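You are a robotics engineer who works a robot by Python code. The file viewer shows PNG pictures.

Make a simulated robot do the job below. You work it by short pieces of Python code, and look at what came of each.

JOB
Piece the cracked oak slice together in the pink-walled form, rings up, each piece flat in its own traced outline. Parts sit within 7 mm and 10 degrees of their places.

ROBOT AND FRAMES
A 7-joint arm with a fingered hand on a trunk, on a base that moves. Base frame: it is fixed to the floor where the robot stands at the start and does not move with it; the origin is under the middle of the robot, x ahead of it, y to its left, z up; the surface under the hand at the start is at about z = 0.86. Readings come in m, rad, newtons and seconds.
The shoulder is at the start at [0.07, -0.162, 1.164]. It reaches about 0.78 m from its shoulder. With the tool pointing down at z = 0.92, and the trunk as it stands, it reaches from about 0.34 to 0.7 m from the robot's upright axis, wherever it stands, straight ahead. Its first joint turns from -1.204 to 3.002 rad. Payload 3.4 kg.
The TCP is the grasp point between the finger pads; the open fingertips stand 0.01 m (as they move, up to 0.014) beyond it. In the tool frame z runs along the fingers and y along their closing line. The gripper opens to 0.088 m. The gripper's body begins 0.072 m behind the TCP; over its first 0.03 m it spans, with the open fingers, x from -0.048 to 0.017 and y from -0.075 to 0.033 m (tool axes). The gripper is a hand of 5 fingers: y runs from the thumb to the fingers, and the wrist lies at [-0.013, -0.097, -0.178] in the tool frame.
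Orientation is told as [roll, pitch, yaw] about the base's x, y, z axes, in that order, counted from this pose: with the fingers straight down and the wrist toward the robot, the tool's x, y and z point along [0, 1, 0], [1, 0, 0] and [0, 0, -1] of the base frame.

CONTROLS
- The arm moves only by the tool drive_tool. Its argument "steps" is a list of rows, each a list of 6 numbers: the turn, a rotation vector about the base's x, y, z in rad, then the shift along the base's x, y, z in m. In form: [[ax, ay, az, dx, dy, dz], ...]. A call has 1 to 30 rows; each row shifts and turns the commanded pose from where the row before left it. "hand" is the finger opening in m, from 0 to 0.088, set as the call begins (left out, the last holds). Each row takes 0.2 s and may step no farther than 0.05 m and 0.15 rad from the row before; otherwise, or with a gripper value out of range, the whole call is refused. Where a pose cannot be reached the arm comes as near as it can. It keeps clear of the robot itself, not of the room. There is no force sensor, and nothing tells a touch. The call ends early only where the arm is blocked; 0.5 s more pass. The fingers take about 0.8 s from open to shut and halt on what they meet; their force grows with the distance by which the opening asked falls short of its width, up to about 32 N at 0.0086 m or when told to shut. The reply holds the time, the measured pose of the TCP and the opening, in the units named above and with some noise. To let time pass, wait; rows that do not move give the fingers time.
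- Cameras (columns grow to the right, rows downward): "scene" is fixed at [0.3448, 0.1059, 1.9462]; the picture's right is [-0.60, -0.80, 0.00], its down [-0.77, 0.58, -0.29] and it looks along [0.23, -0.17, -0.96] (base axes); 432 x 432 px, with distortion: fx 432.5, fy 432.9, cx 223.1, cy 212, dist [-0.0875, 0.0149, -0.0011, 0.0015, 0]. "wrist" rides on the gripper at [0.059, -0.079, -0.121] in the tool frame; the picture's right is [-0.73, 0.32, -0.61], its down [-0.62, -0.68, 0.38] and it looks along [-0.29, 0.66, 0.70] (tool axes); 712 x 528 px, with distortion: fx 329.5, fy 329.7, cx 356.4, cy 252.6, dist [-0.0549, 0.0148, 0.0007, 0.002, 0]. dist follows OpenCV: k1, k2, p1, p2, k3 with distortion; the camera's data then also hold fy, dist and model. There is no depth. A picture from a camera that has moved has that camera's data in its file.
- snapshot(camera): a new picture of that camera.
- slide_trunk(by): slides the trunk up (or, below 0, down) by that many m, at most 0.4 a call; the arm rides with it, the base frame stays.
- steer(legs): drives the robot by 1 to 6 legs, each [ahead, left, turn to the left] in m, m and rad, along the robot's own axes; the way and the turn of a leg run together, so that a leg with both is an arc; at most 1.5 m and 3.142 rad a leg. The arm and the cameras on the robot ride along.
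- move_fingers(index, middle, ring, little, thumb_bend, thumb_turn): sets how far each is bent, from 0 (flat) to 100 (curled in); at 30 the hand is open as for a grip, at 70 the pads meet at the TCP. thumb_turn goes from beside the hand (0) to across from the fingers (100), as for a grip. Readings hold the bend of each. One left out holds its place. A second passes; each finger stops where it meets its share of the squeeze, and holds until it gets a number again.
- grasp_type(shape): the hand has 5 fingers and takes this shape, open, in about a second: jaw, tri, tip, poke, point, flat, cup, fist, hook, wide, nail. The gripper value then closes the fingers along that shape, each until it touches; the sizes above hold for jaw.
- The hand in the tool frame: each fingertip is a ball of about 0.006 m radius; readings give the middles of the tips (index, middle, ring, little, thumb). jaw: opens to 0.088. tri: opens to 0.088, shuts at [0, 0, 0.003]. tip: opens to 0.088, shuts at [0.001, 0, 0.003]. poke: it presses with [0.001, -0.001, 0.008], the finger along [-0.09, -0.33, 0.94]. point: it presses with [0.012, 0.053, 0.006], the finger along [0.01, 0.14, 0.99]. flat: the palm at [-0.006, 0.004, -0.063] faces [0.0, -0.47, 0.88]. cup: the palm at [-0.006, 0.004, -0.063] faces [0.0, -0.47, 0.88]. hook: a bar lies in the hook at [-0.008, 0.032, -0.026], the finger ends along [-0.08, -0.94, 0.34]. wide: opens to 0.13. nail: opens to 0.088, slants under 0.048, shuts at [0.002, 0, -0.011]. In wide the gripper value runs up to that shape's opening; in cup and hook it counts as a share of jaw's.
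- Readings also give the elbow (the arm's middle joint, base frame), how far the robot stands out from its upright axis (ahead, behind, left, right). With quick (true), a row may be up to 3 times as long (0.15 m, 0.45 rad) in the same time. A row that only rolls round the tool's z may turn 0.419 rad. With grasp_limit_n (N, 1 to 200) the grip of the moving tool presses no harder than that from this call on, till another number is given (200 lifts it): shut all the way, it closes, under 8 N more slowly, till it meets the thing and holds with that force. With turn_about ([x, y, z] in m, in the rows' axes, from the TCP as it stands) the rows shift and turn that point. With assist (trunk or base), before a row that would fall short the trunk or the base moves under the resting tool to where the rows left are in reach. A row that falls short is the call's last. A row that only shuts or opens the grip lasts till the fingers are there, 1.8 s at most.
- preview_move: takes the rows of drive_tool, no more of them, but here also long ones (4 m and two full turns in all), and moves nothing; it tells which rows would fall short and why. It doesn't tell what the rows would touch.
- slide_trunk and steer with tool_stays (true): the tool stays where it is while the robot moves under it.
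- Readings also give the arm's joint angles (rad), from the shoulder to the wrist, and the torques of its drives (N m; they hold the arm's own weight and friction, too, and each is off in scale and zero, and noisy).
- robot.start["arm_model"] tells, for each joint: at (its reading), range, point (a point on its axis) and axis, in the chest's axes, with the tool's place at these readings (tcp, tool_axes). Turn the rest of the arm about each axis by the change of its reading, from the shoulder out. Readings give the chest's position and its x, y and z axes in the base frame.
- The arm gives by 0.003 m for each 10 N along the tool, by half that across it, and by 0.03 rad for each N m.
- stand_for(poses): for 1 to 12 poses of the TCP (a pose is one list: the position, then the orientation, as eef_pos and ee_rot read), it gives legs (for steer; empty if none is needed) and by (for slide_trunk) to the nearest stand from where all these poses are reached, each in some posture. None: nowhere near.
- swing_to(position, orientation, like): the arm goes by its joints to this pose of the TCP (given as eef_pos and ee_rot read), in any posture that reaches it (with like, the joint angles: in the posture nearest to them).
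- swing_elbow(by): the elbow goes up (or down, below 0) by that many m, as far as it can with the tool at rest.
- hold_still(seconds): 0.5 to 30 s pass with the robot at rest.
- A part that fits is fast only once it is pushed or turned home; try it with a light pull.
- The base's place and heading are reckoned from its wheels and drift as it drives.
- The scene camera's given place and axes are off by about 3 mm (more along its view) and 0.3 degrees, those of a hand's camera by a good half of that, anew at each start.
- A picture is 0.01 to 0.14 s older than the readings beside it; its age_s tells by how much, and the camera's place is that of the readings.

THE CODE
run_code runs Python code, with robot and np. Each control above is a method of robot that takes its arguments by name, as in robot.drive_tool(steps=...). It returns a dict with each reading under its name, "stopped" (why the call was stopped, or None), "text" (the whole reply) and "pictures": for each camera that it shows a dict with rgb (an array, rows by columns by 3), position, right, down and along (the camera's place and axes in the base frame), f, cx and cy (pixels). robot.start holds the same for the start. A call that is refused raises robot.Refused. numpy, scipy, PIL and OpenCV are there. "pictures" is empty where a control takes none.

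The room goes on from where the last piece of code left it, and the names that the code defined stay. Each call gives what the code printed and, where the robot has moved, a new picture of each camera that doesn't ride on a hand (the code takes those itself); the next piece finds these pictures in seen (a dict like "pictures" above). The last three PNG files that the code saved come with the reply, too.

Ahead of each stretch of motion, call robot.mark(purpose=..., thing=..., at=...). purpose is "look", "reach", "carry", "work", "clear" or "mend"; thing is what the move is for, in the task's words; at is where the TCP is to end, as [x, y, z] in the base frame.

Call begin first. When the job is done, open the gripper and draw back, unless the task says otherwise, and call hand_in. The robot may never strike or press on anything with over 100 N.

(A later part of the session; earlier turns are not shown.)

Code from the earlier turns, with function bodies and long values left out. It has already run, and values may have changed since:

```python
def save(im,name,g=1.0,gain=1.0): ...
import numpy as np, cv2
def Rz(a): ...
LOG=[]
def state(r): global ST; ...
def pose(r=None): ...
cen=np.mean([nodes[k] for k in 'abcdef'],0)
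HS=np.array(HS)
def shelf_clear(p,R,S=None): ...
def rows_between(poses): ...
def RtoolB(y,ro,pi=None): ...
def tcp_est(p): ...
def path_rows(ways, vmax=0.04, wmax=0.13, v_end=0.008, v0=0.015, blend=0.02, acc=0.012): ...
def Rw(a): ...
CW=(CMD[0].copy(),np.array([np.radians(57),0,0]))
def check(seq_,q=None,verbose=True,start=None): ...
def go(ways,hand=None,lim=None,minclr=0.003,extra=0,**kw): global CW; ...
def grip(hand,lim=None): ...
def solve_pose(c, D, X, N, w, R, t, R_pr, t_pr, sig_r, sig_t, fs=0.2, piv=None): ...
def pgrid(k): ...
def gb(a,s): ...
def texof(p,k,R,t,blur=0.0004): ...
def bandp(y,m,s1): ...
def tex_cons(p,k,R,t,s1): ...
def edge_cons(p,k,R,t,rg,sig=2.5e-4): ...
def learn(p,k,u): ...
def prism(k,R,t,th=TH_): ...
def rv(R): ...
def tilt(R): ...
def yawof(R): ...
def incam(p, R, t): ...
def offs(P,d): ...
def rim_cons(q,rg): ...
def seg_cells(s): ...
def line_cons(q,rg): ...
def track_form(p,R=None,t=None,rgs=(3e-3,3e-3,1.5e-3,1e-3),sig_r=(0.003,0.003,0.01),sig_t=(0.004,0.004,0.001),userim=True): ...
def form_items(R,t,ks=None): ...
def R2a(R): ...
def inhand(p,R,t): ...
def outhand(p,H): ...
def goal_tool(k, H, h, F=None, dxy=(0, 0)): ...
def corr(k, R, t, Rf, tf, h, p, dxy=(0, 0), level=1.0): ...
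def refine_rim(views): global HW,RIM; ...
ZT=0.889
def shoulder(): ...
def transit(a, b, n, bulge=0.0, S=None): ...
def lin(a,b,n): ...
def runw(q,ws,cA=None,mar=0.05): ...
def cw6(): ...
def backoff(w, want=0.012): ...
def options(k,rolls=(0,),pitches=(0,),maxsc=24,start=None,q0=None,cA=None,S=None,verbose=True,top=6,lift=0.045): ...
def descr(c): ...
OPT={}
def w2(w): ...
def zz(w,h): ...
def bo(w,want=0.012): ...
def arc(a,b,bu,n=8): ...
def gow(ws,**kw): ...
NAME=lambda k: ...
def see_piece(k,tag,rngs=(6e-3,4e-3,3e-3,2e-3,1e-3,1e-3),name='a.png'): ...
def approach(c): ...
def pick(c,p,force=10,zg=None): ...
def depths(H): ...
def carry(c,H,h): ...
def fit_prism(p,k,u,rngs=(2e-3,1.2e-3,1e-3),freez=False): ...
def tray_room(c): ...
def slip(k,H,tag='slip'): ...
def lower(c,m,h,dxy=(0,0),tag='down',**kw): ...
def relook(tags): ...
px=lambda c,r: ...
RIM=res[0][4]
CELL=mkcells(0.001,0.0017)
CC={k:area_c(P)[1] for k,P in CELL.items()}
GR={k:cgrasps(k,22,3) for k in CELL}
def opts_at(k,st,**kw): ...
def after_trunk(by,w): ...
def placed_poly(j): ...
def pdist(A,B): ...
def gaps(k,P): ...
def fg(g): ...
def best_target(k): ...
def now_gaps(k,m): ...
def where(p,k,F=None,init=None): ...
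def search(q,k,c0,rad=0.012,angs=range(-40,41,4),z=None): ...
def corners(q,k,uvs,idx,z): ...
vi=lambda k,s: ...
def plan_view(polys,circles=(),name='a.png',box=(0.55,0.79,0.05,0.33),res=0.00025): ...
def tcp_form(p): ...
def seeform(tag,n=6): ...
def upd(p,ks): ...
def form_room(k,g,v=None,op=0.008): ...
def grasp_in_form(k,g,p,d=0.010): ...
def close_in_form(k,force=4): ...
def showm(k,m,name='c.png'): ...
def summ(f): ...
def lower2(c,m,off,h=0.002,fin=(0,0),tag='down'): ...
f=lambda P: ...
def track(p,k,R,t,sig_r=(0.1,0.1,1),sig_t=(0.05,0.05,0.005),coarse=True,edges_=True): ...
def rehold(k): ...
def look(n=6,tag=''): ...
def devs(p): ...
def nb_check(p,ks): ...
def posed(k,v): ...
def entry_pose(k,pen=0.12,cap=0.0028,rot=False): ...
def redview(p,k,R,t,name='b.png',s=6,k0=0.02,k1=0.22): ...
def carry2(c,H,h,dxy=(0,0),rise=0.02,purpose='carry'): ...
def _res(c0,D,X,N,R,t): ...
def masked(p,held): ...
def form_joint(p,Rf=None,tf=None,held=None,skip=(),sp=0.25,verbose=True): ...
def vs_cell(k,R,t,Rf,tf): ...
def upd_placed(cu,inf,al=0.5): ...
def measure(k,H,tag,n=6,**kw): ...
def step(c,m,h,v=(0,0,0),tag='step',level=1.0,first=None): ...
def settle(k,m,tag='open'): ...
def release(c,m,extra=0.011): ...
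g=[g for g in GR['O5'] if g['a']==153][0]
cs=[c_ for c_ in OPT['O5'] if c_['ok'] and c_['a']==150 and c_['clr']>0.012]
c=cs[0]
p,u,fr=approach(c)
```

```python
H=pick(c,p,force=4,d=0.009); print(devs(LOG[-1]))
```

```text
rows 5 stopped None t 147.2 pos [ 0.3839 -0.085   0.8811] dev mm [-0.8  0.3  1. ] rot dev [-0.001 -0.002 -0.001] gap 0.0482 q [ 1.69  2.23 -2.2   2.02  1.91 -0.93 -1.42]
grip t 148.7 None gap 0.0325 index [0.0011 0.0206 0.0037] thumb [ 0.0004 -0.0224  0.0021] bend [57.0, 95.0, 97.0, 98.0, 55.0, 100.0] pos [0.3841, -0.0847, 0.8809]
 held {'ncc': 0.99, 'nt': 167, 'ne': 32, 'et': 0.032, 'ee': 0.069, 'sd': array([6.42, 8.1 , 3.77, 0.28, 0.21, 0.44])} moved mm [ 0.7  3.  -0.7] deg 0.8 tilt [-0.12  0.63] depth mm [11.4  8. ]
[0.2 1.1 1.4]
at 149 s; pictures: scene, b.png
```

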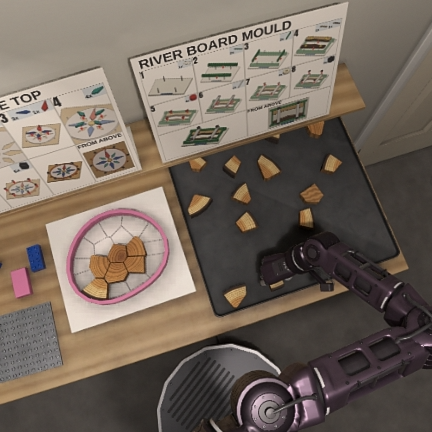

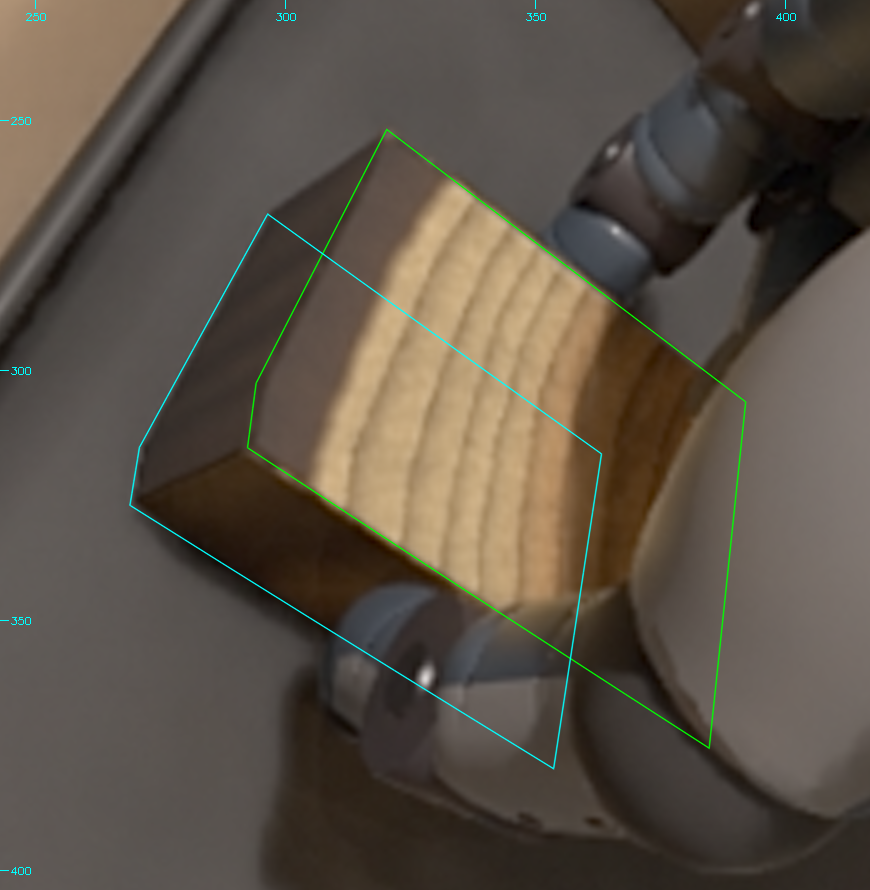

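```python
m=carry2(c,H,0.032)
```

```text
rows 16 stopped None t 153.3 pos [0.6278 0.1052 0.9284] dev mm [-0.6 -0.2  2.9] rot dev [ 0.004 -0.003 -0.007] gap 0.0322 q [ 1.7   0.83 -2.26  1.25  2.41 -1.38 -2.22]
 joint nl 84 nr 116 med e 0.10 shift [ 2.62 -0.72  0.78] rot [-0.13  0.04 -0.01] vs lines [-0.03 -0.05 -0.02]
   {'C': ((-0.1, 0.0, 0.1), (0.99, 171)), 'I6': ((-0.1, 0.0, 0.1), (0.97, 247)), 'I3': ((-0.1, -0.0, -0.0), (0.9, 30))} unused {'I5': (0.43, 6), 'I4': (0.7, 13)}
 piece {'ncc': 0.95, 'nt': 162, 'ne': 26, 'et': 0.039, 'ee': 0.054} slip [-0.11 -0.09  0.07] [ 0.46 -0.89  0.89]
 piece vs cell mm [-0.38 -0.68 32.32] deg [ 0.79 -1.02 -1.15]
 gap 0.0322 depth [10.5  8.2] dev [ 1.2 -1.3  2.8]
 gaps now {'I3': 1.1, 'W': 1.2}
at 153 s; pictures: scene, c.png
```

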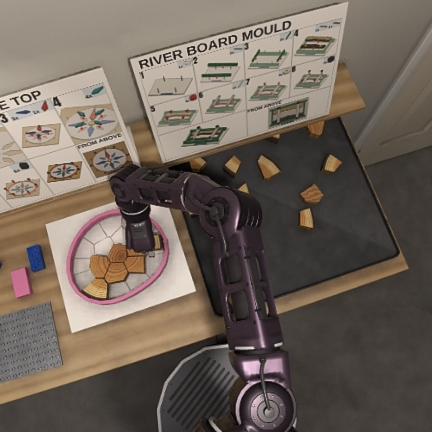

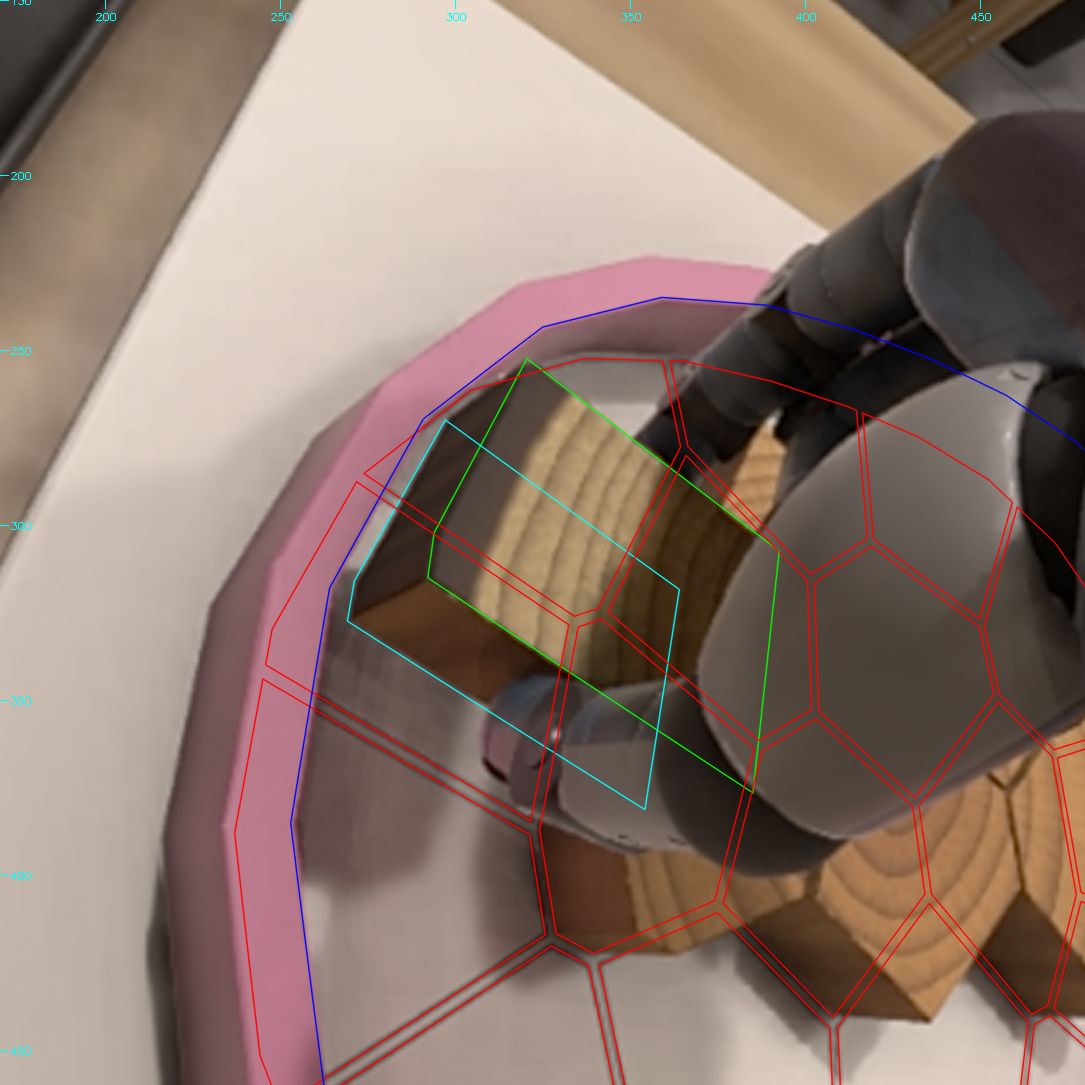

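```python
def inward(k):
    g=lambda d:gaps(k,CELL[k]+np.array(d))['W']
    n=np.array([g((2e-4,0))-g((-2e-4,0)),g((0,2e-4))-g((0,-2e-4))]); 
    B=np.array([RIM[np.argmin(np.linalg.norm(RIM-CC[k],axis=1))]])[0]
    i=np.argsort(np.linalg.norm((RIM+np.roll(RIM,-1,0))/2-CC[k],axis=1))[:3]; e=(np.roll(RIM,-1,0)-RIM)[i].sum(0); n=np.array([-e[1],e[0]])/np.linalg.norm(e)
    return n if n@(cen-CC[k])>0 else -n
v=entry_pose('O5'); vin=v+np.r_[inward('O5')*0.0009,0]; print(fg(gaps('O5',posed('O5',vin))))
m=step(c,m,0.0258,vin,first=0.002)
```

```text
entry O5 [-0.11 -0.31 -0.  ] {'I3': 1.4, 'W': 1.4}
{'I3': 0.5, 'W': 2.2}
 move mm [ 0.5  1.1 -6.6] deg [ 1.2  1.2 -0.5]
rows 3 stopped None t 154.3 pos [0.6292 0.1059 0.9214] dev mm [ 0.3 -0.5  2.4] rot dev [0.005 0.006 0.001] gap 0.0322 q [ 1.67  0.79 -2.25  1.2   2.42 -1.42 -2.25]
 joint nl 67 nr 106 med e 0.09 shift [1.83 0.49 0.47] rot [-0.07  0.03  0.01] vs lines [-0.02 -0.02  0.02]
   {'C': ((-0.0, 0.1, 0.0), (0.99, 195)), 'I6': ((-0.0, 0.1, 0.0), (0.97, 176)), 'I3': ((-0.2, -0.0, -0.0), (0.81, 25))} unused {'I5': (0.39, 24)}
 piece {'ncc': 0.95, 'nt': 165, 'ne': 28, 'et': 0.033, 'ee': 0.054} slip [-0.01  0.03  0.03] [-0.08 -0.14 -0.02]
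 piece vs cell mm [ 0.92  0.18 24.96] deg [0.2  0.42 0.33]
 gaps now {'I3': 0.5, 'W': 2.1}
 dev [ 1.  -0.5  1.6] depth [10.5  8.1]
at 154 s; pictures: scene, c.png
```

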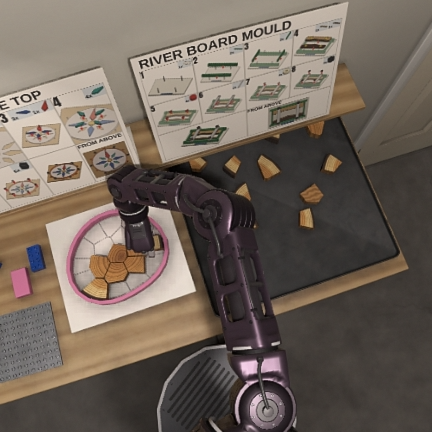

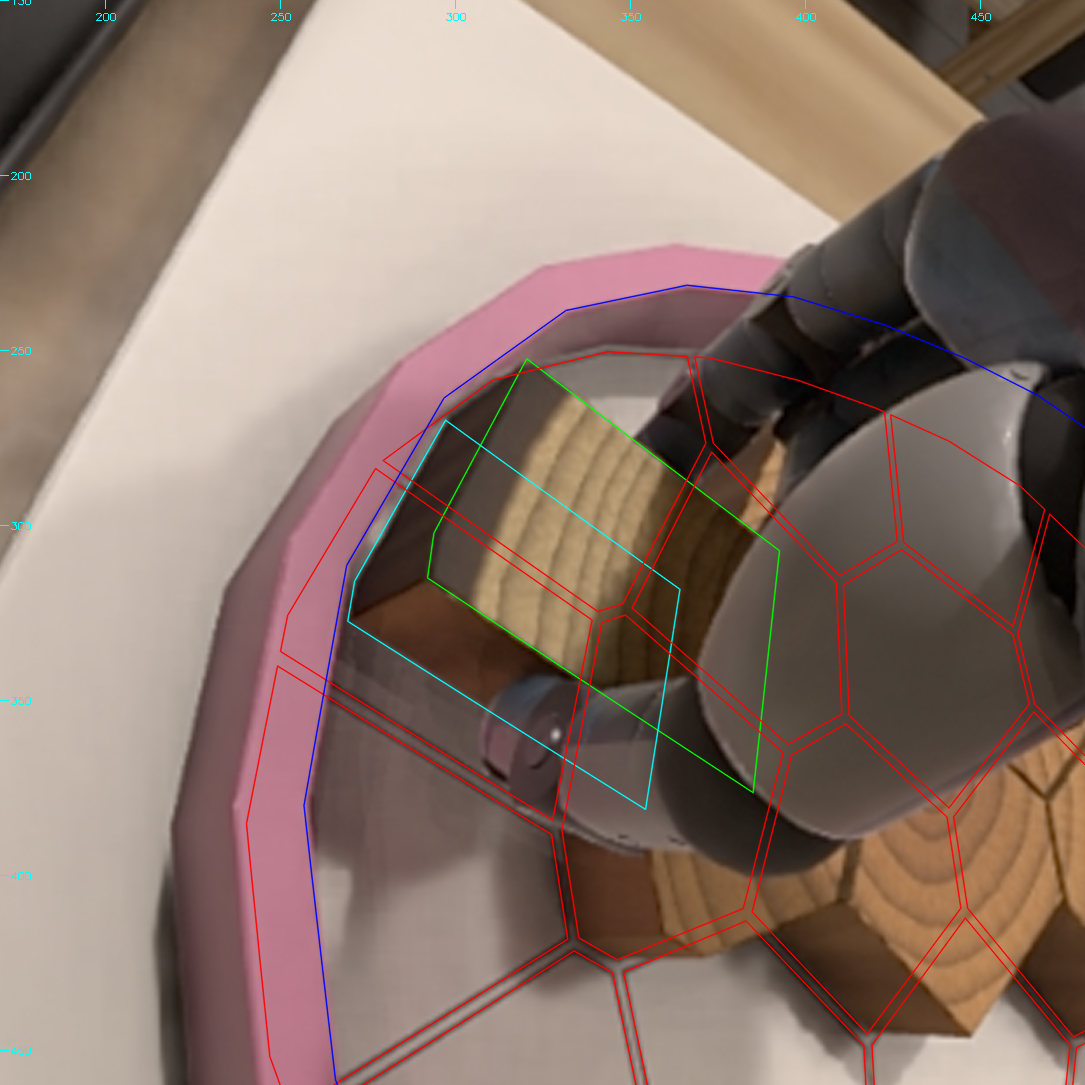

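```python
def sink(c,m,h,vout,vfin=(0,0,0),tag='down',h_in=0.0205):
    k=c['k']
    def W(hh,v):
        pn,an=corr(k,m[1],m[2],m[3],m[4],hh,m[0],np.array(v[:2])); return np.r_[pn,an]
    s0=cw6(); w0=zz(W(0.025,vout),s0[2]); w1=W(max(h_in,h),vout); w2_=W(h,vfin)
    print(' move mm',((w0-s0)[:3]*1e3).round(1),((w2_-s0)[:3]*1e3).round(1),'deg',np.degrees((w2_-s0)[3:]).round(1))
    seq=[w0,zz(w0,w0[2]-0.0008)]; n=max(1,int(np.ceil((seq[-1][2]-w1[2])/0.0035)))
    if h<h_in-0.002:
        seq+=[w1]; n=int(np.ceil((w1[2]-w2_[2])/0.0065)); seq+=[w1+(w2_-w1)*(i+1)/n for i in range(n)]
    else: seq+=[zz(w1,(seq[-1][2]+w2_[2])/2),w2_]
    rowsw(seq)
    m=measure(k,m[5],tag+k,coarse=False); showm(k,m); now_gaps(k,m); print(' dev',devs(m[0]),'depth',depths(m[5]).round(1),ST['bend'])
    return m
def rowsw(ws,hand=None,lim=None,minclr=0.003):
    global CW
    seq_=[w2(w) for w in ws]; e,cl,_=check(seq_,verbose=False); assert cl>minclr,('shelf',cl)
    rows=rows_between([(p_,Rw(a)) for p_,a in [CW]+seq_]); assert len(rows)<=30
    f=robot.preview_move(steps=rows).get('would fall short'); assert not f,f
    a={}
    if hand is not None: a['hand']=float(hand)
    if lim: a['grasp_limit_n']=lim
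    r=state(robot.drive_tool(steps=rows,**a)); CW=(seq_[-1][0].copy(),seq_[-1][1].copy()); x,R=pose()
    print('rows',len(rows),'stopped',r['stopped'],'t',r['time'],'pos',x,'dev mm',((x-CW[0])*1e3).round(1),'gap',r['finger_gap'],'q',np.array(r['joint angles']).round(2))
    assert not r['stopped'],r['text']
    return r
vout=v-np.r_[inward('O5')*0.0006,0]; print(fg(gaps('O5',posed('O5',vout))))
m=sink(c,m,0.0024,vout,v)
```

```text
{'I3': 2.0, 'W': 0.8}
 move mm [-1.2 -1.1  0. ] [ -1.   -0.6 -22.6] deg [-0.3 -0.   0.5]
rows 6 stopped None t 156.0 pos [0.6267 0.105  0.8984] dev mm [-1.3 -0.9  2. ] gap 0.0322 q [ 1.62  0.77 -2.26  1.18  2.42 -1.36 -2.27]
 joint nl 54 nr 85 med e 0.07 shift [1.25 0.8  0.34] rot [-0.14  0.07  0.03] vs lines [-0.02 -0.03 -0.02]
   {'C': ((-0.0, 0.1, 0.1), (0.99, 213)), 'I3': ((-0.2, -0.1, 0.0), (0.94, 54))} unused {'I5': (0.43, 6), 'I4': (0.42, 7)}
 piece {'ncc': 0.96, 'nt': 161, 'ne': 26, 'et': 0.034, 'ee': 0.055} slip [ 0.04 -0.08 -0.09] [0.2  0.12 0.09]
 piece vs cell mm [-0.97  0.2   2.22] deg [-0.41 -0.12 -0.19]
 gaps now {'I3': 1.2, 'W': 1.3}
 dev [-0.5  0.4  1.3] depth [10.5  8.3] [57.0, 98.0, 99.0, 100.0, 55.0, 100.0]
at 156 s; pictures: scene, c.png
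```

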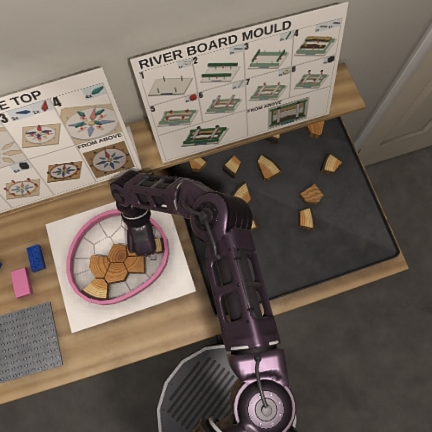

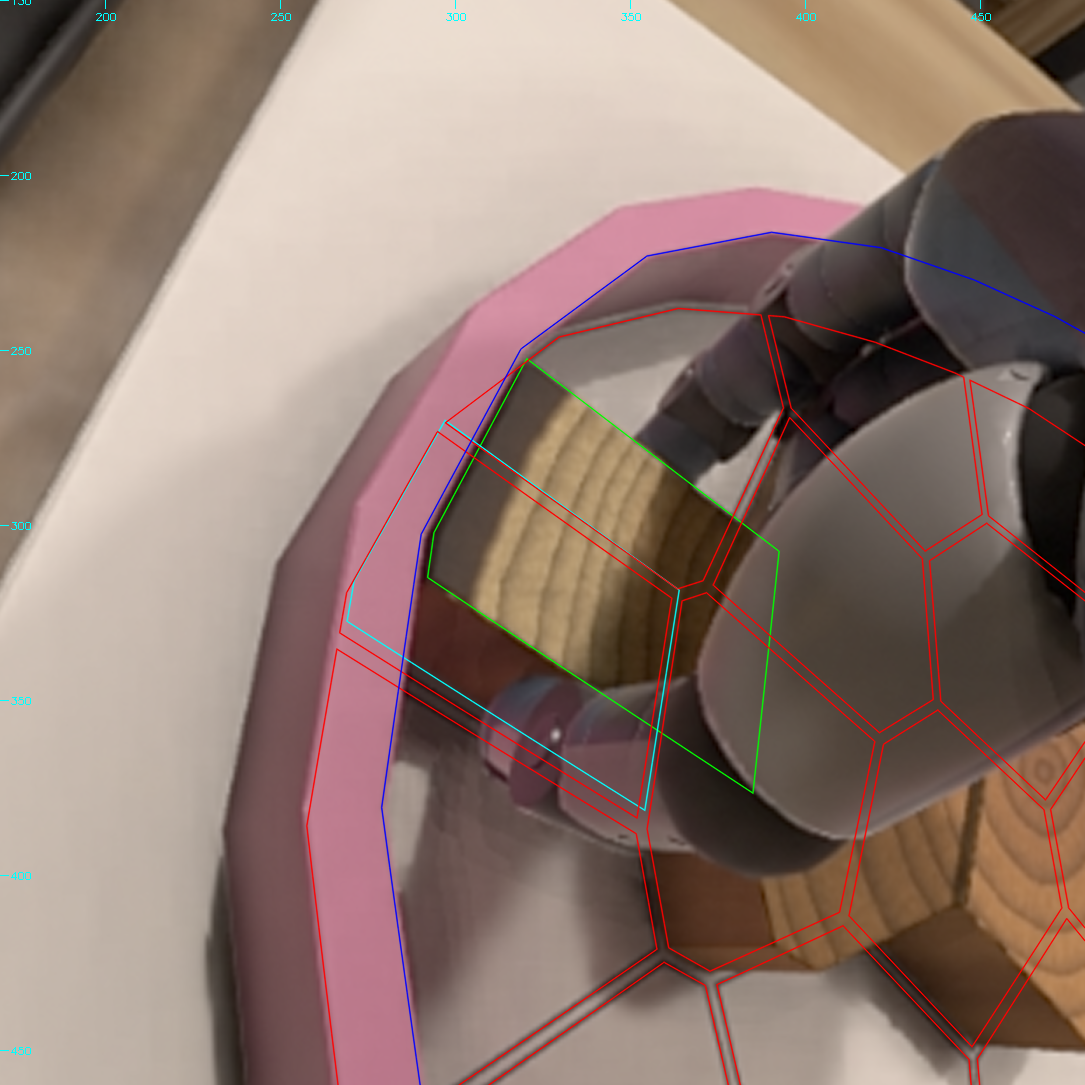

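```python
pn,an=corr('O5',m[1],m[2],m[3],m[4],0.0015,m[0],v[:2]); rowsw([np.r_[pn,an]])
p=release(c,m)
```

```text
rows 1 stopped None t 156.5 pos [0.6281 0.105  0.8966] dev mm [-0.7 -0.4  0.9] gap 0.0322 q [ 1.62  0.77 -2.26  1.17  2.43 -1.37 -2.27]
grip t 157.9 None gap 0.0435 index [0.     0.0267 0.0035] thumb [-0.0003 -0.029   0.0025] bend [50.0, 93.0, 96.0, 97.0, 50.0, 100.0] pos [0.628, 0.105, 0.8967]
 joint nl 61 nr 83 med e 0.07 shift [3.32 1.41 0.28] rot [-0.01  0.03 -0.02] vs lines [-0.01  0.   -0.04]
   {'C': ((-0.0, 0.0, 0.1), (0.99, 188)), 'I3': ((-0.2, -0.1, 0.0), (0.84, 34))} unused {'I5': (0.34, 4), 'I4': (0.36, 3)}
 free fit {'ncc': 0.95, 'nt': 173, 'ne': 28, 'et': 0.035, 'ee': 0.101}
 piece vs cell mm [ 0.81 -0.27  0.08] deg [ 0.24 -0.79 -0.68]
 lies at [ 0.84 -0.33] deg -0.46 {'I3': 1.0, 'W': 1.4}
at 158 s; pictures: scene, d.png
```

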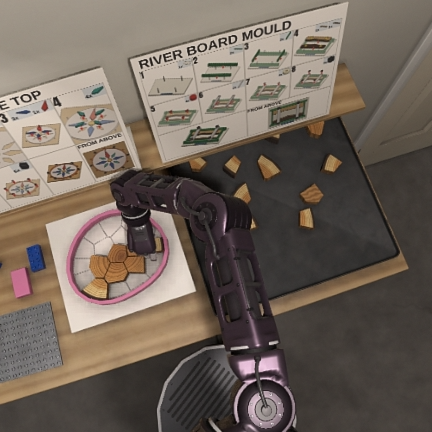

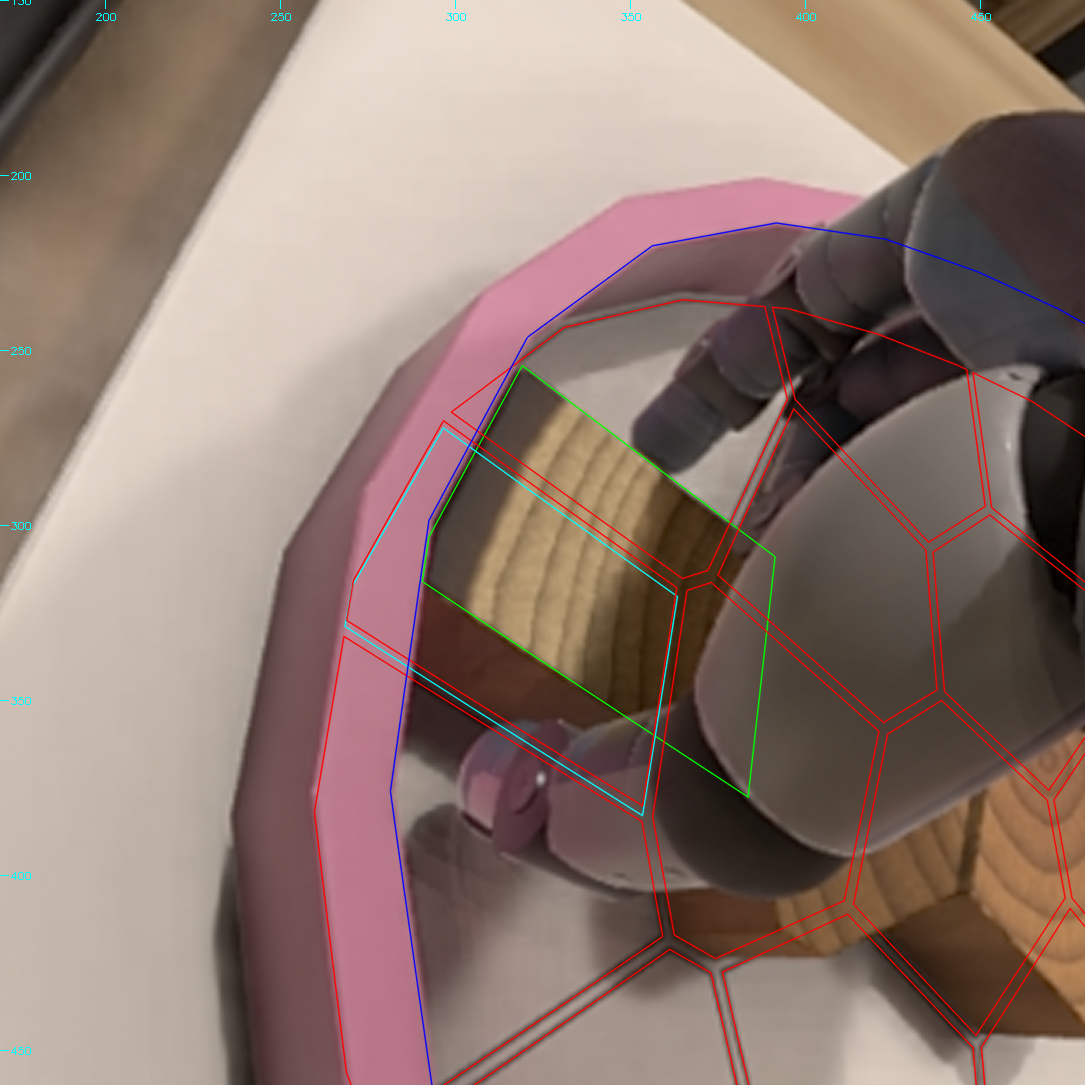

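```python
for k in ['O6','O4','O8']:
    OPT[k]=options(k,top=3); entry_pose(k)
    for c_ in OPT[k][:6]: descr(c_); 
    print()
```

```text
O6  ok  pick   28 place   51 ro   0 pi   0 bu 0 dev  8 sc 11 s -3 w 42 drop 2 clr  13 mar 0.05 trav  5.6 err   0   0 cost 26.5 ['I4', 'W']
 entry O6 [-0.1  -0.04 -0.01] {'I3': 1.6, 'I4': 1.9, 'O5': 2.8, 'W': 1.6}
O6  ok  pick   28 place   51 ro   0 pi   0 bu 0 dev  8 sc 11 s -3 w 42 drop 2 clr  13 mar 0.05 trav  5.6 err   0   0 cost 26.5 ['I4', 'W']
O6  ok  pick   28 place   51 ro   0 pi   0 bu 1 dev  8 sc 11 s -3 w 42 drop 2 clr   9 mar 0.05 trav  5.6 err   0   0 cost 26.5 ['I4', 'W']
O6  ok  pick   25 place   48 ro   0 pi   0 bu 0 dev  8 sc 11 s -4 w 42 drop 2 clr  13 mar 0.05 trav  5.6 err   0   0 cost 26.5 ['I4', 'W']
O6  ok  pick   25 place   48 ro   0 pi   0 bu 1 dev  8 sc 11 s -4 w 42 drop 2 clr   9 mar 0.05 trav  5.6 err   0   0 cost 26.6 ['I4', 'W']
O6  ok  pick   31 place   54 ro   0 pi   0 bu 0 dev 11 sc 13 s -2 w 42 drop 2 clr  12 mar 0.05 trav  5.6 err   0   0 cost 28.8 ['I4', 'W']
O6  ok  pick   31 place   54 ro   0 pi   0 bu 1 dev 11 sc 13 s -2 w 42 drop 2 clr   9 mar 0.05 trav  5.6 err   0   0 cost 28.8 ['I4', 'W']

O4  ok  pick   22 place  -75 ro   0 pi   0 bu 1 dev  6 sc 14 s -9 w 47 drop 2 clr   5 mar 0.05 trav  8.7 err   0   0 cost 31.8 ['I3', 'W']
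 entry O4 [ 0.51 -0.18  0.  ] {'I3': 1.4, 'O5': 1.4, 'W': 1.3}
O4  ok  pick   22 place  -75 ro   0 pi   0 bu 1 dev  6 sc 14 s -9 w 47 drop 2 clr   5 mar 0.05 trav  8.7 err   0   0 cost 31.8 ['I3', 'W']
O4  ok  pick   22 place  -75 ro   0 pi   0 bu 0 dev  6 sc 14 s -9 w 47 drop 2 clr  13 mar 0.05 trav  8.8 err   0   0 cost 31.9 ['I3', 'W']
O4  ok  pick   25 place  -72 ro   0 pi   0 bu 1 dev  9 sc 20 s -9 w 47 drop 2 clr   4 mar 0.05 trav  8.8 err   0   0 cost 37.7 ['I3', 'W']
O4  ok  pick   25 place  -72 ro   0 pi   0 bu 0 dev  9 sc 20 s -9 w 47 drop 2 clr  13 mar 0.05 trav  8.8 err   0   0 cost 37.7 ['I3', 'W']
O4  BAD pick   16 place  -81 ro   0 pi   0 bu 1 dev  0 sc  6 s -6 w 46 drop 2 clr   6 mar 0.05 trav  8.6 err   0   6 cost 130.0 ['I3', 'W']
O4  BAD pick   16 place  -81 ro   0 pi   0 bu 0 dev  0 sc  6 s -6 w 46 drop 2 clr  13 mar 0.05 trav  8.6 err   0   6 cost 130.1 ['I3', 'W']

O8  ok  pick   53 place  -24 ro   0 pi   0 bu 0 dev  6 sc  6 s  0 w 36 drop 2 clr  13 mar 0.05 trav  9.9 err   1   0 cost 24.5 ['I5', 'W']
 entry O8 [ 0.23 -0.09  0.  ] {'I5': 2.0, 'O9': 2.8, 'W': 1.9}
O8  ok  pick   53 place  -24 ro   0 pi   0 bu 0 dev  6 sc  6 s  0 w 36 drop 2 clr  13 mar 0.05 trav  9.9 err   1   0 cost 24.5 ['I5', 'W']
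O8  ok  pick   50 place  -27 ro   0 pi   0 bu 0 dev  9 sc  9 s  0 w 36 drop 2 clr  13 mar 0.05 trav  9.8 err   0   1 cost 27.4 ['I5', 'W']
O8  ok  pick   41 place  -36 ro   0 pi   0 bu 1 dev 18 sc 18 s  0 w 37 drop 2 clr   4 mar 0.05 trav  8.9 err   0   0 cost 35.8 ['I5', 'W']
O8  ok  pick   38 place  -39 ro   0 pi   0 bu 1 dev 21 sc 21 s  0 w 37 drop 2 clr   4 mar 0.05 trav  8.9 err   0   0 cost 38.8 ['I5', 'W']
O8  BAD pick   56 place  -21 ro   0 pi   0 bu 0 dev  5 sc  5 s  0 w 36 drop 2 clr  13 mar 0.05 trav 10.2 err   2   0 cost 126.2 ['I5', 'W']
O8  BAD pick   50 place  -27 ro   0 pi   0 bu 1 dev  9 sc  9 s  0 w 36 drop 2 clr   2 mar 0.05 trav  9.4 err   2   0 cost 129.5 ['I5', 'W']
at 158 s; pictures: none, as the robot has not moved
```

```python
c=[c_ for c_ in OPT['O6'] if c_['ok'] and c_['a']==48 and c_['bulge']==0][0]; descr(c)
p,u,fr=approach(c); print(tray_room(c),devs(p)); save(p['rgb'],'b.png',g=0.7)
```

```text
O6  ok  pick   25 place   48 ro   0 pi   0 bu 0 dev  8 sc 11 s -4 w 42 drop 2 clr  13 mar 0.05 trav  5.6 err   0   0 cost 26.5 ['I4', 'W']
rows 20 stopped None t 162.8 pos [ 0.6518 -0.055   0.9674] dev mm [-0.9 -1.5  2.4] rot dev [-0.    -0.004 -0.001] gap 0.0576 q [ 1.76  1.6  -2.03  1.74  1.54 -0.66 -0.04]
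 prism [ 0.02 -0.09] deg -0.53 grow -0.01 fit 0.98 0.11
seen O6 [ 0.6491 -0.0507 -0.4074] moved mm [-2.5 -0.3] deg 0.0 fit 0.96 0.16 free z 0.8890 bark -0.2
(np.float64(0.05170452214318475), 'O4') [-0.9 -2.8  0.8]
at 163 s; pictures: scene, a.png, b.png
```

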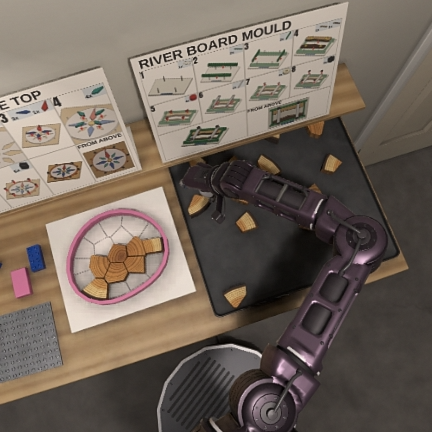

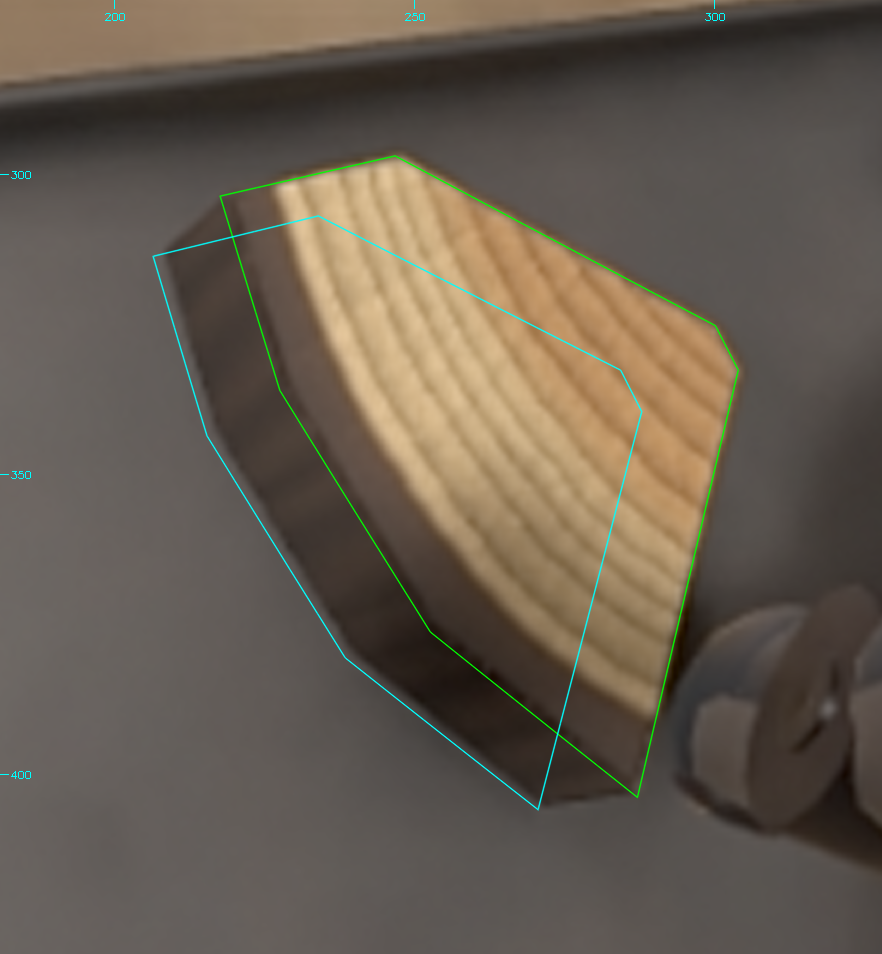

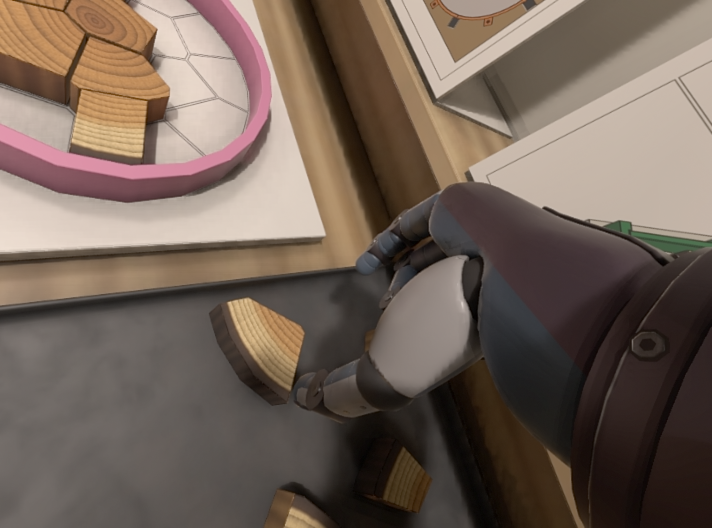

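```python
H=pick(c,p,force=4,d=0.008); print(devs(LOG[-1]))
```

```text
rows 5 stopped None t 164.3 pos [ 0.6506 -0.0537  0.8836] dev mm [-0.7 -1.7  0.7] rot dev [ 0.001 -0.002 -0.001] gap 0.0576 q [ 1.56  1.48 -2.14  1.63  1.55 -0.34 -0.03]
grip t 165.7 None gap 0.0382 index [0.0001 0.0244 0.0033] thumb [-0.0002 -0.0273  0.0036] bend [53.0, 95.0, 96.0, 98.0, 52.0, 100.0] pos [0.6504, -0.0538, 0.8839]
 held {'ncc': 0.99, 'nt': 238, 'ne': 23, 'et': 0.014, 'ee': 0.11, 'sd': array([10.12,  6.29,  8.36,  0.43,  0.09,  0.55])} moved mm [-1.  -0.1  0.1] deg -0.8 tilt [-0.2   0.25] depth mm [8.1 8.6]
[-0.4 -1.9  1.3]
at 166 s; pictures: scene, b.png
```

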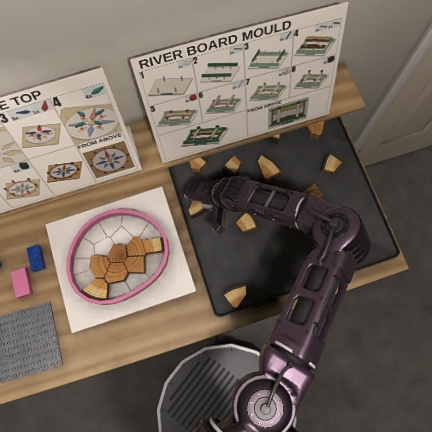

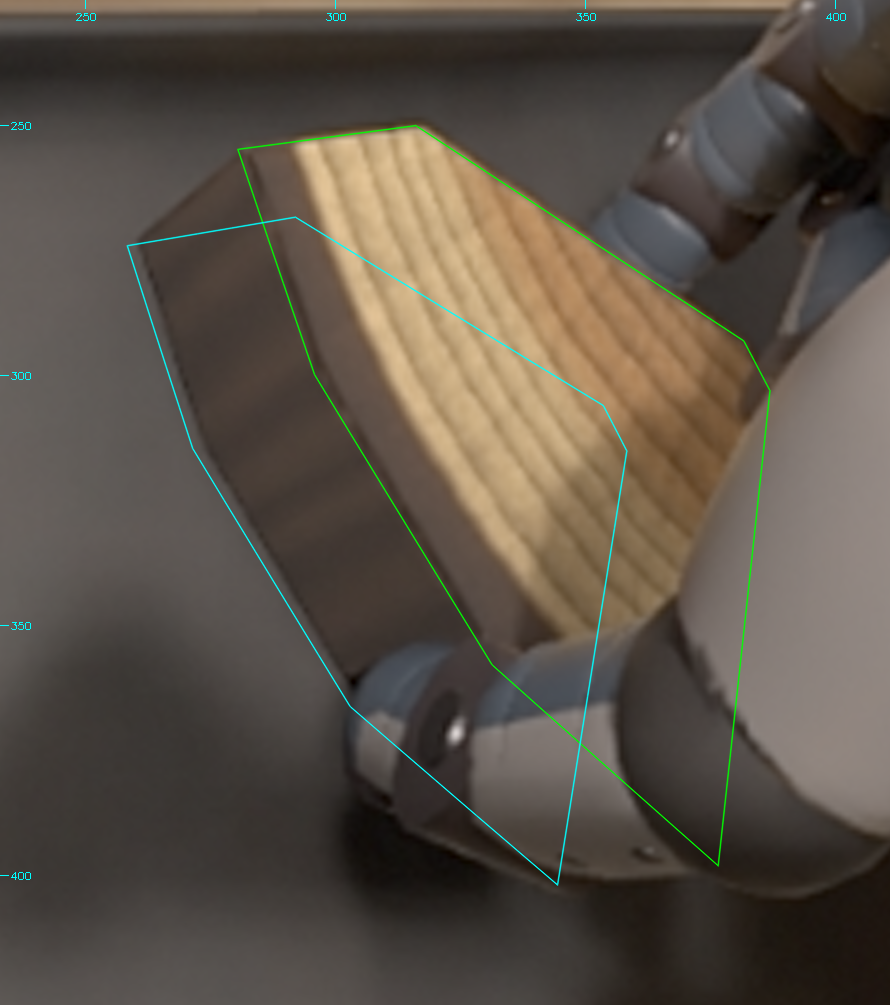

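```python
m=carry2(c,H,0.032)
```

```text
rows 10 stopped None t 168.2 pos [0.5958 0.1259 0.9289] dev mm [-1.2 -1.6  1.4] rot dev [-0.     0.003 -0.003] gap 0.0379 q [ 1.6   1.34 -2.04  2.08  1.15 -0.55  0.32]
 joint nl 31 nr 254 med e 0.10 shift [1.23 0.5  0.51] rot [-0.02  0.13  0.02] vs lines [ 0.01 -0.03 -0.04]
   {'I5': ((0.0, -0.1, -0.1), (0.99, 285)), 'C': ((-0.0, -0.1, -0.0), (0.98, 150)), 'I4': ((-0.1, -0.1, 0.0), (0.99, 110)), 'I6': ((0.1, -0.1, 0.1), (0.97, 305)), 'O9': ((-0.0, 0.1, 0.1), (0.99, 345))} unused {'I3': (0.69, 18)}
 piece {'ncc': 0.99, 'nt': 223, 'ne': 20, 'et': 0.016, 'ee': 0.093} slip [-0.36 -0.04  0.05] [ 0.38 -2.09  1.06]
 piece vs cell mm [-0.9  -1.84 31.51] deg [-1.57 -1.35 -1.17]
 gap 0.0379 depth [7.4 7.6] dev [-0.8 -1.1  1.6]
 gaps now {'I3': 2.6, 'I4': 4.0, 'O5': 1.9, 'W': -0.9}
at 168 s; pictures: scene, c.png
```

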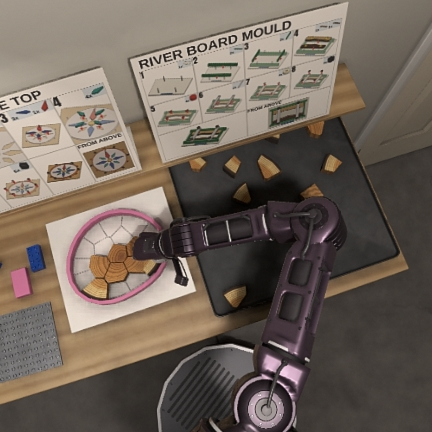

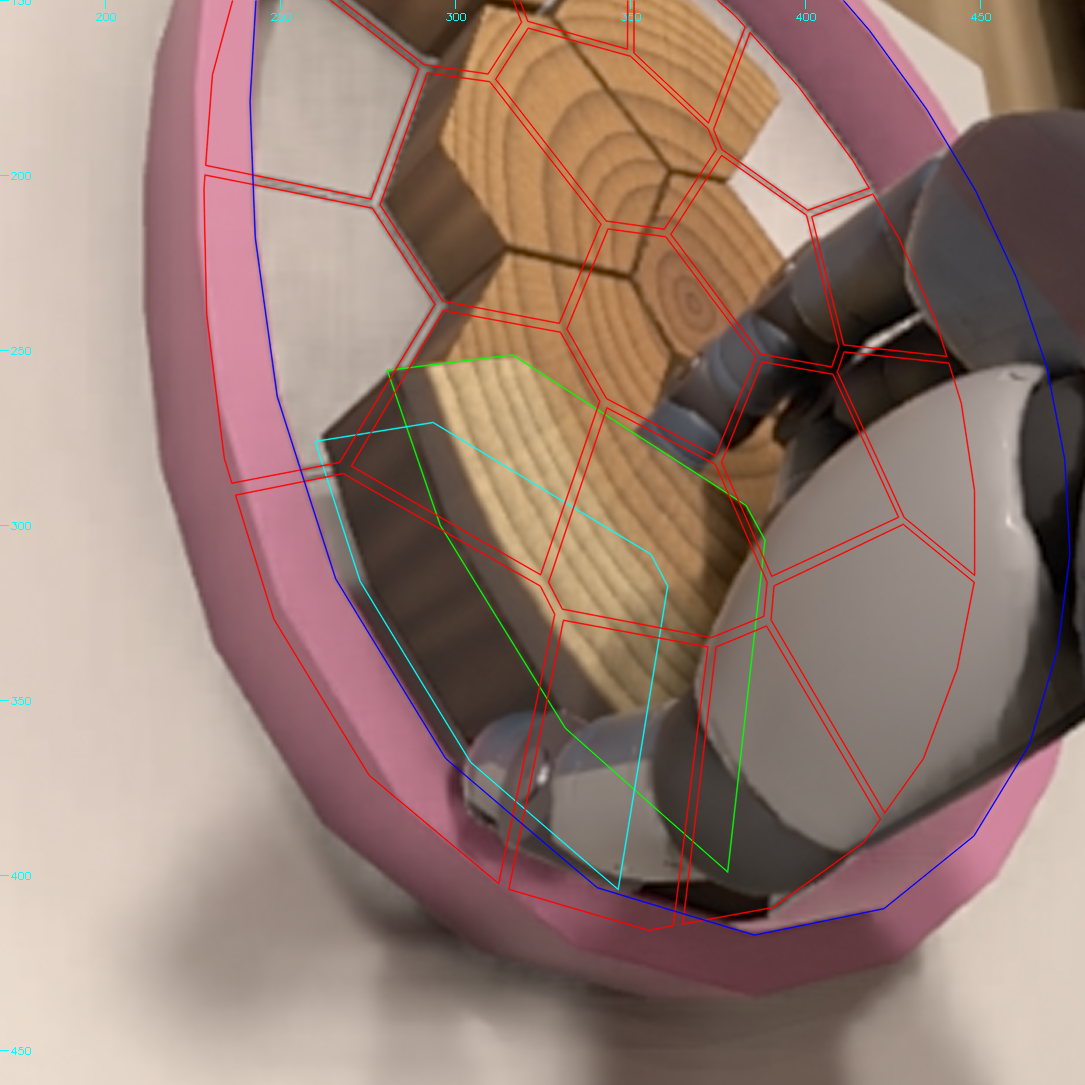

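```python
v=entry_pose('O6'); vin=v+np.r_[inward('O6')*0.0009,0]; print(fg(gaps('O6',posed('O6',vin))))
def dip(c,m,vin,h=0.0262,tag='dip'):
    k=c['k']; pn,an=corr(k,m[1],m[2],m[3],m[4],h,m[0],np.array(vin[:2])); w=np.r_[pn,an]; s0=cw6(); dz=s0[2]-w[2]
    print(' move mm',((w-s0)[:3]*1e3).round(1),'deg',np.degrees((w-s0)[3:]).round(1))
    rowsw([zz(w,s0[2]-0.15*dz),zz(w,s0[2]-0.5*dz),w])
    m=measure(k,m[5],tag+k,coarse=False); showm(k,m); now_gaps(k,m); print(' dev',devs(m[0]),'depth',depths(m[5]).round(1),ST['bend'])
    return m
m=dip(c,m,vin)
```

```text
entry O6 [-0.1  -0.03  0.  ] {'I3': 1.6, 'I4': 1.9, 'O5': 2.8, 'W': 1.6}
{'I3': 0.7, 'I4': 1.1, 'O5': 2.2, 'W': 2.5}
 move mm [ 1.5  2.4 -5.4] deg [ 1.1  2.1 -0.3]
rows 3 stopped None t 169.2 pos [0.5976 0.129  0.9237] dev mm [-0.9 -0.9  1.6] gap 0.0379 q [ 1.59  1.33 -2.06  2.03  1.25 -0.5   0.22]
 joint nl 19 nr 256 med e 0.11 shift [1.26 1.   0.28] rot [0.11 0.22 0.03] vs lines [ 0.   -0.03 -0.03]
   {'I5': ((0.0, -0.1, -0.0), (0.99, 285)), 'C': ((0.0, -0.0, -0.0), (0.98, 122)), 'I4': ((-0.0, -0.1, 0.0), (0.99, 98)), 'I6': ((0.0, -0.0, 0.0), (0.97, 305)), 'O9': ((-0.0, 0.0, 0.1), (0.99, 345))} unused {'I3': (0.67, 15), 'O5': (0.86, 19)}
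 piece {'ncc': 0.99, 'nt': 226, 'ne': 20, 'et': 0.014, 'ee': 0.106} slip [-0.01  0.01  0.03] [-0.07 -0.01 -0.06]
 piece vs cell mm [ 0.79  0.64 26.17] deg [ 0.23 -0.3   0.21]
 gaps now {'I3': 0.4, 'I4': 0.6, 'O5': 2.1, 'W': 2.6}
 dev [-0.6 -0.4  1.4] depth [7.4 7.5] [53.0, 98.0, 99.0, 100.0, 52.0, 100.0]
at 169 s; pictures: scene, c.png
```

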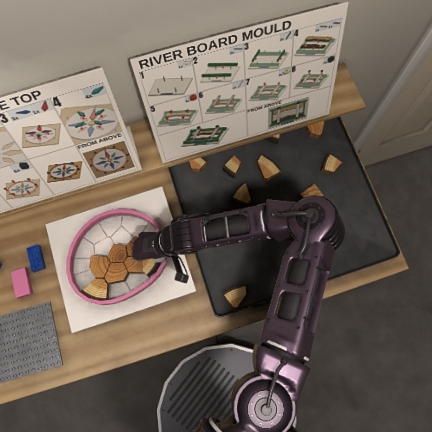

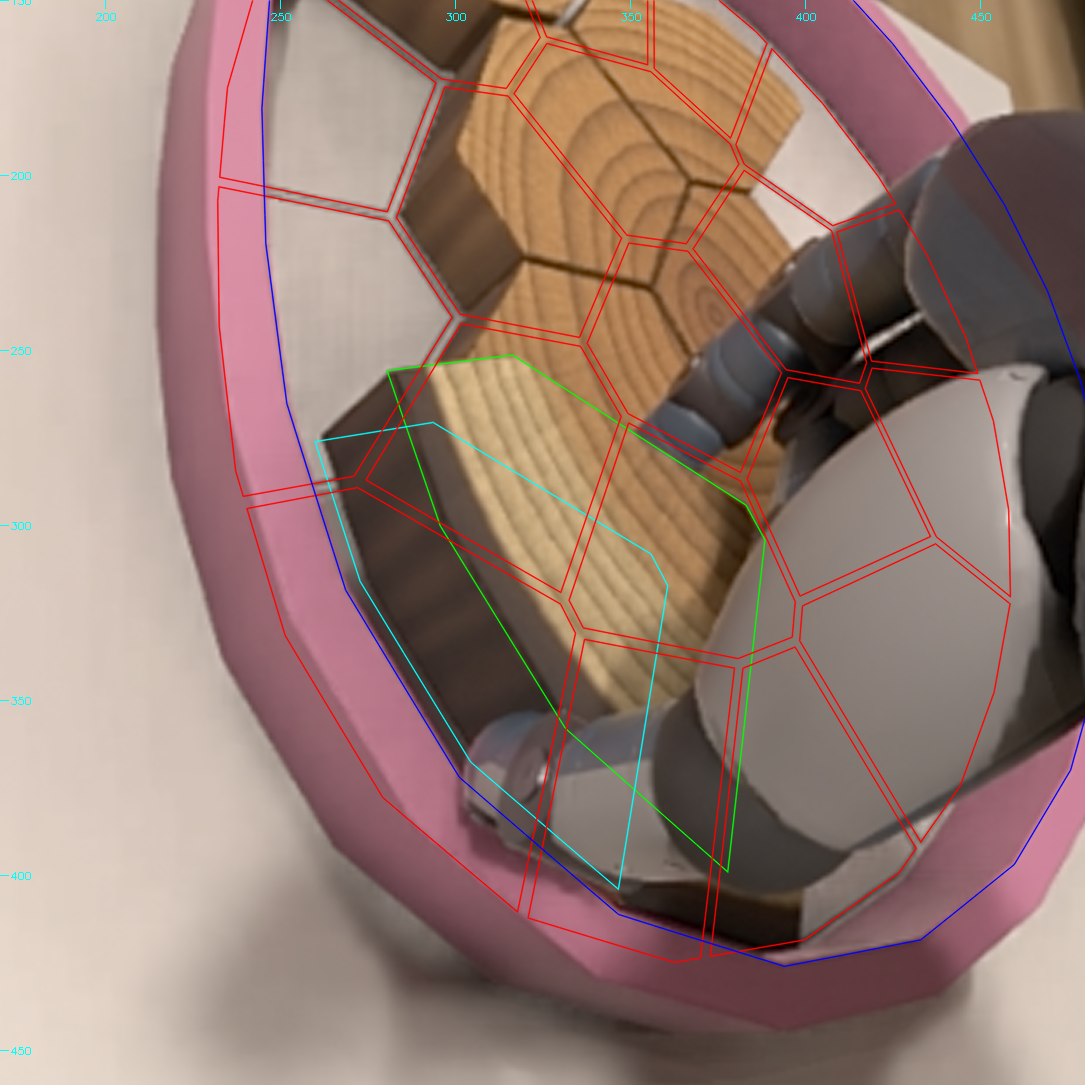

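```python
vout=v-np.r_[inward('O6')*0.0005,0]; vf=v+[0.0002,-0.0003,0]; print(fg(gaps('O6',posed('O6',vout))),fg(gaps('O6',posed('O6',vf))))
m=sink(c,m,0.0194,vout,vf)
```

```text
{'I3': 2.1, 'I4': 2.2, 'O5': 3.1, 'W': 1.1} {'I3': 1.5, 'I4': 2.0, 'O5': 2.5, 'W': 1.6}
 move mm [-1.4 -0.9  0. ] [-0.7 -1.  -6.8] deg [-0.2  0.1  0.4]
rows 4 stopped None t 170.3 pos [0.5974 0.1279 0.9166] dev mm [-0.4 -1.   1.3] gap 0.0379 q [ 1.57  1.32 -2.06  2.03  1.22 -0.49  0.25]
 joint nl 14 nr 251 med e 0.11 shift [0.98 0.35 0.  ] rot [ 0.07  0.29 -0.04] vs lines [-0.01 -0.02 -0.04]
   {'I5': ((-0.0, -0.1, 0.0), (0.99, 285)), 'C': ((0.0, -0.0, -0.0), (0.98, 121)), 'I4': ((-0.0, -0.1, 0.0), (0.99, 128)), 'I6': ((0.0, -0.0, 0.0), (0.97, 305)), 'O9': ((-0.0, 0.0, 0.0), (0.99, 345))} unused {'I3': (0.62, 14), 'O5': (0.84, 9)}
 piece {'ncc': 0.99, 'nt': 225, 'ne': 19, 'et': 0.015, 'ee': 0.08} slip [ 0.02 -0.04 -0.05] [ 0.08 -0.13  0.11]
 piece vs cell mm [ 0.01 -0.09 19.18] deg [-0.24  0.04 -0.41]
 gaps now {'I3': 1.6, 'I4': 2.0, 'O5': 2.8, 'W': 1.3}
 dev [-0.9 -0.7  1. ] depth [7.5 7.6] [53.0, 98.0, 99.0, 100.0, 52.0, 100.0]
at 170 s; pictures: scene, c.png
```

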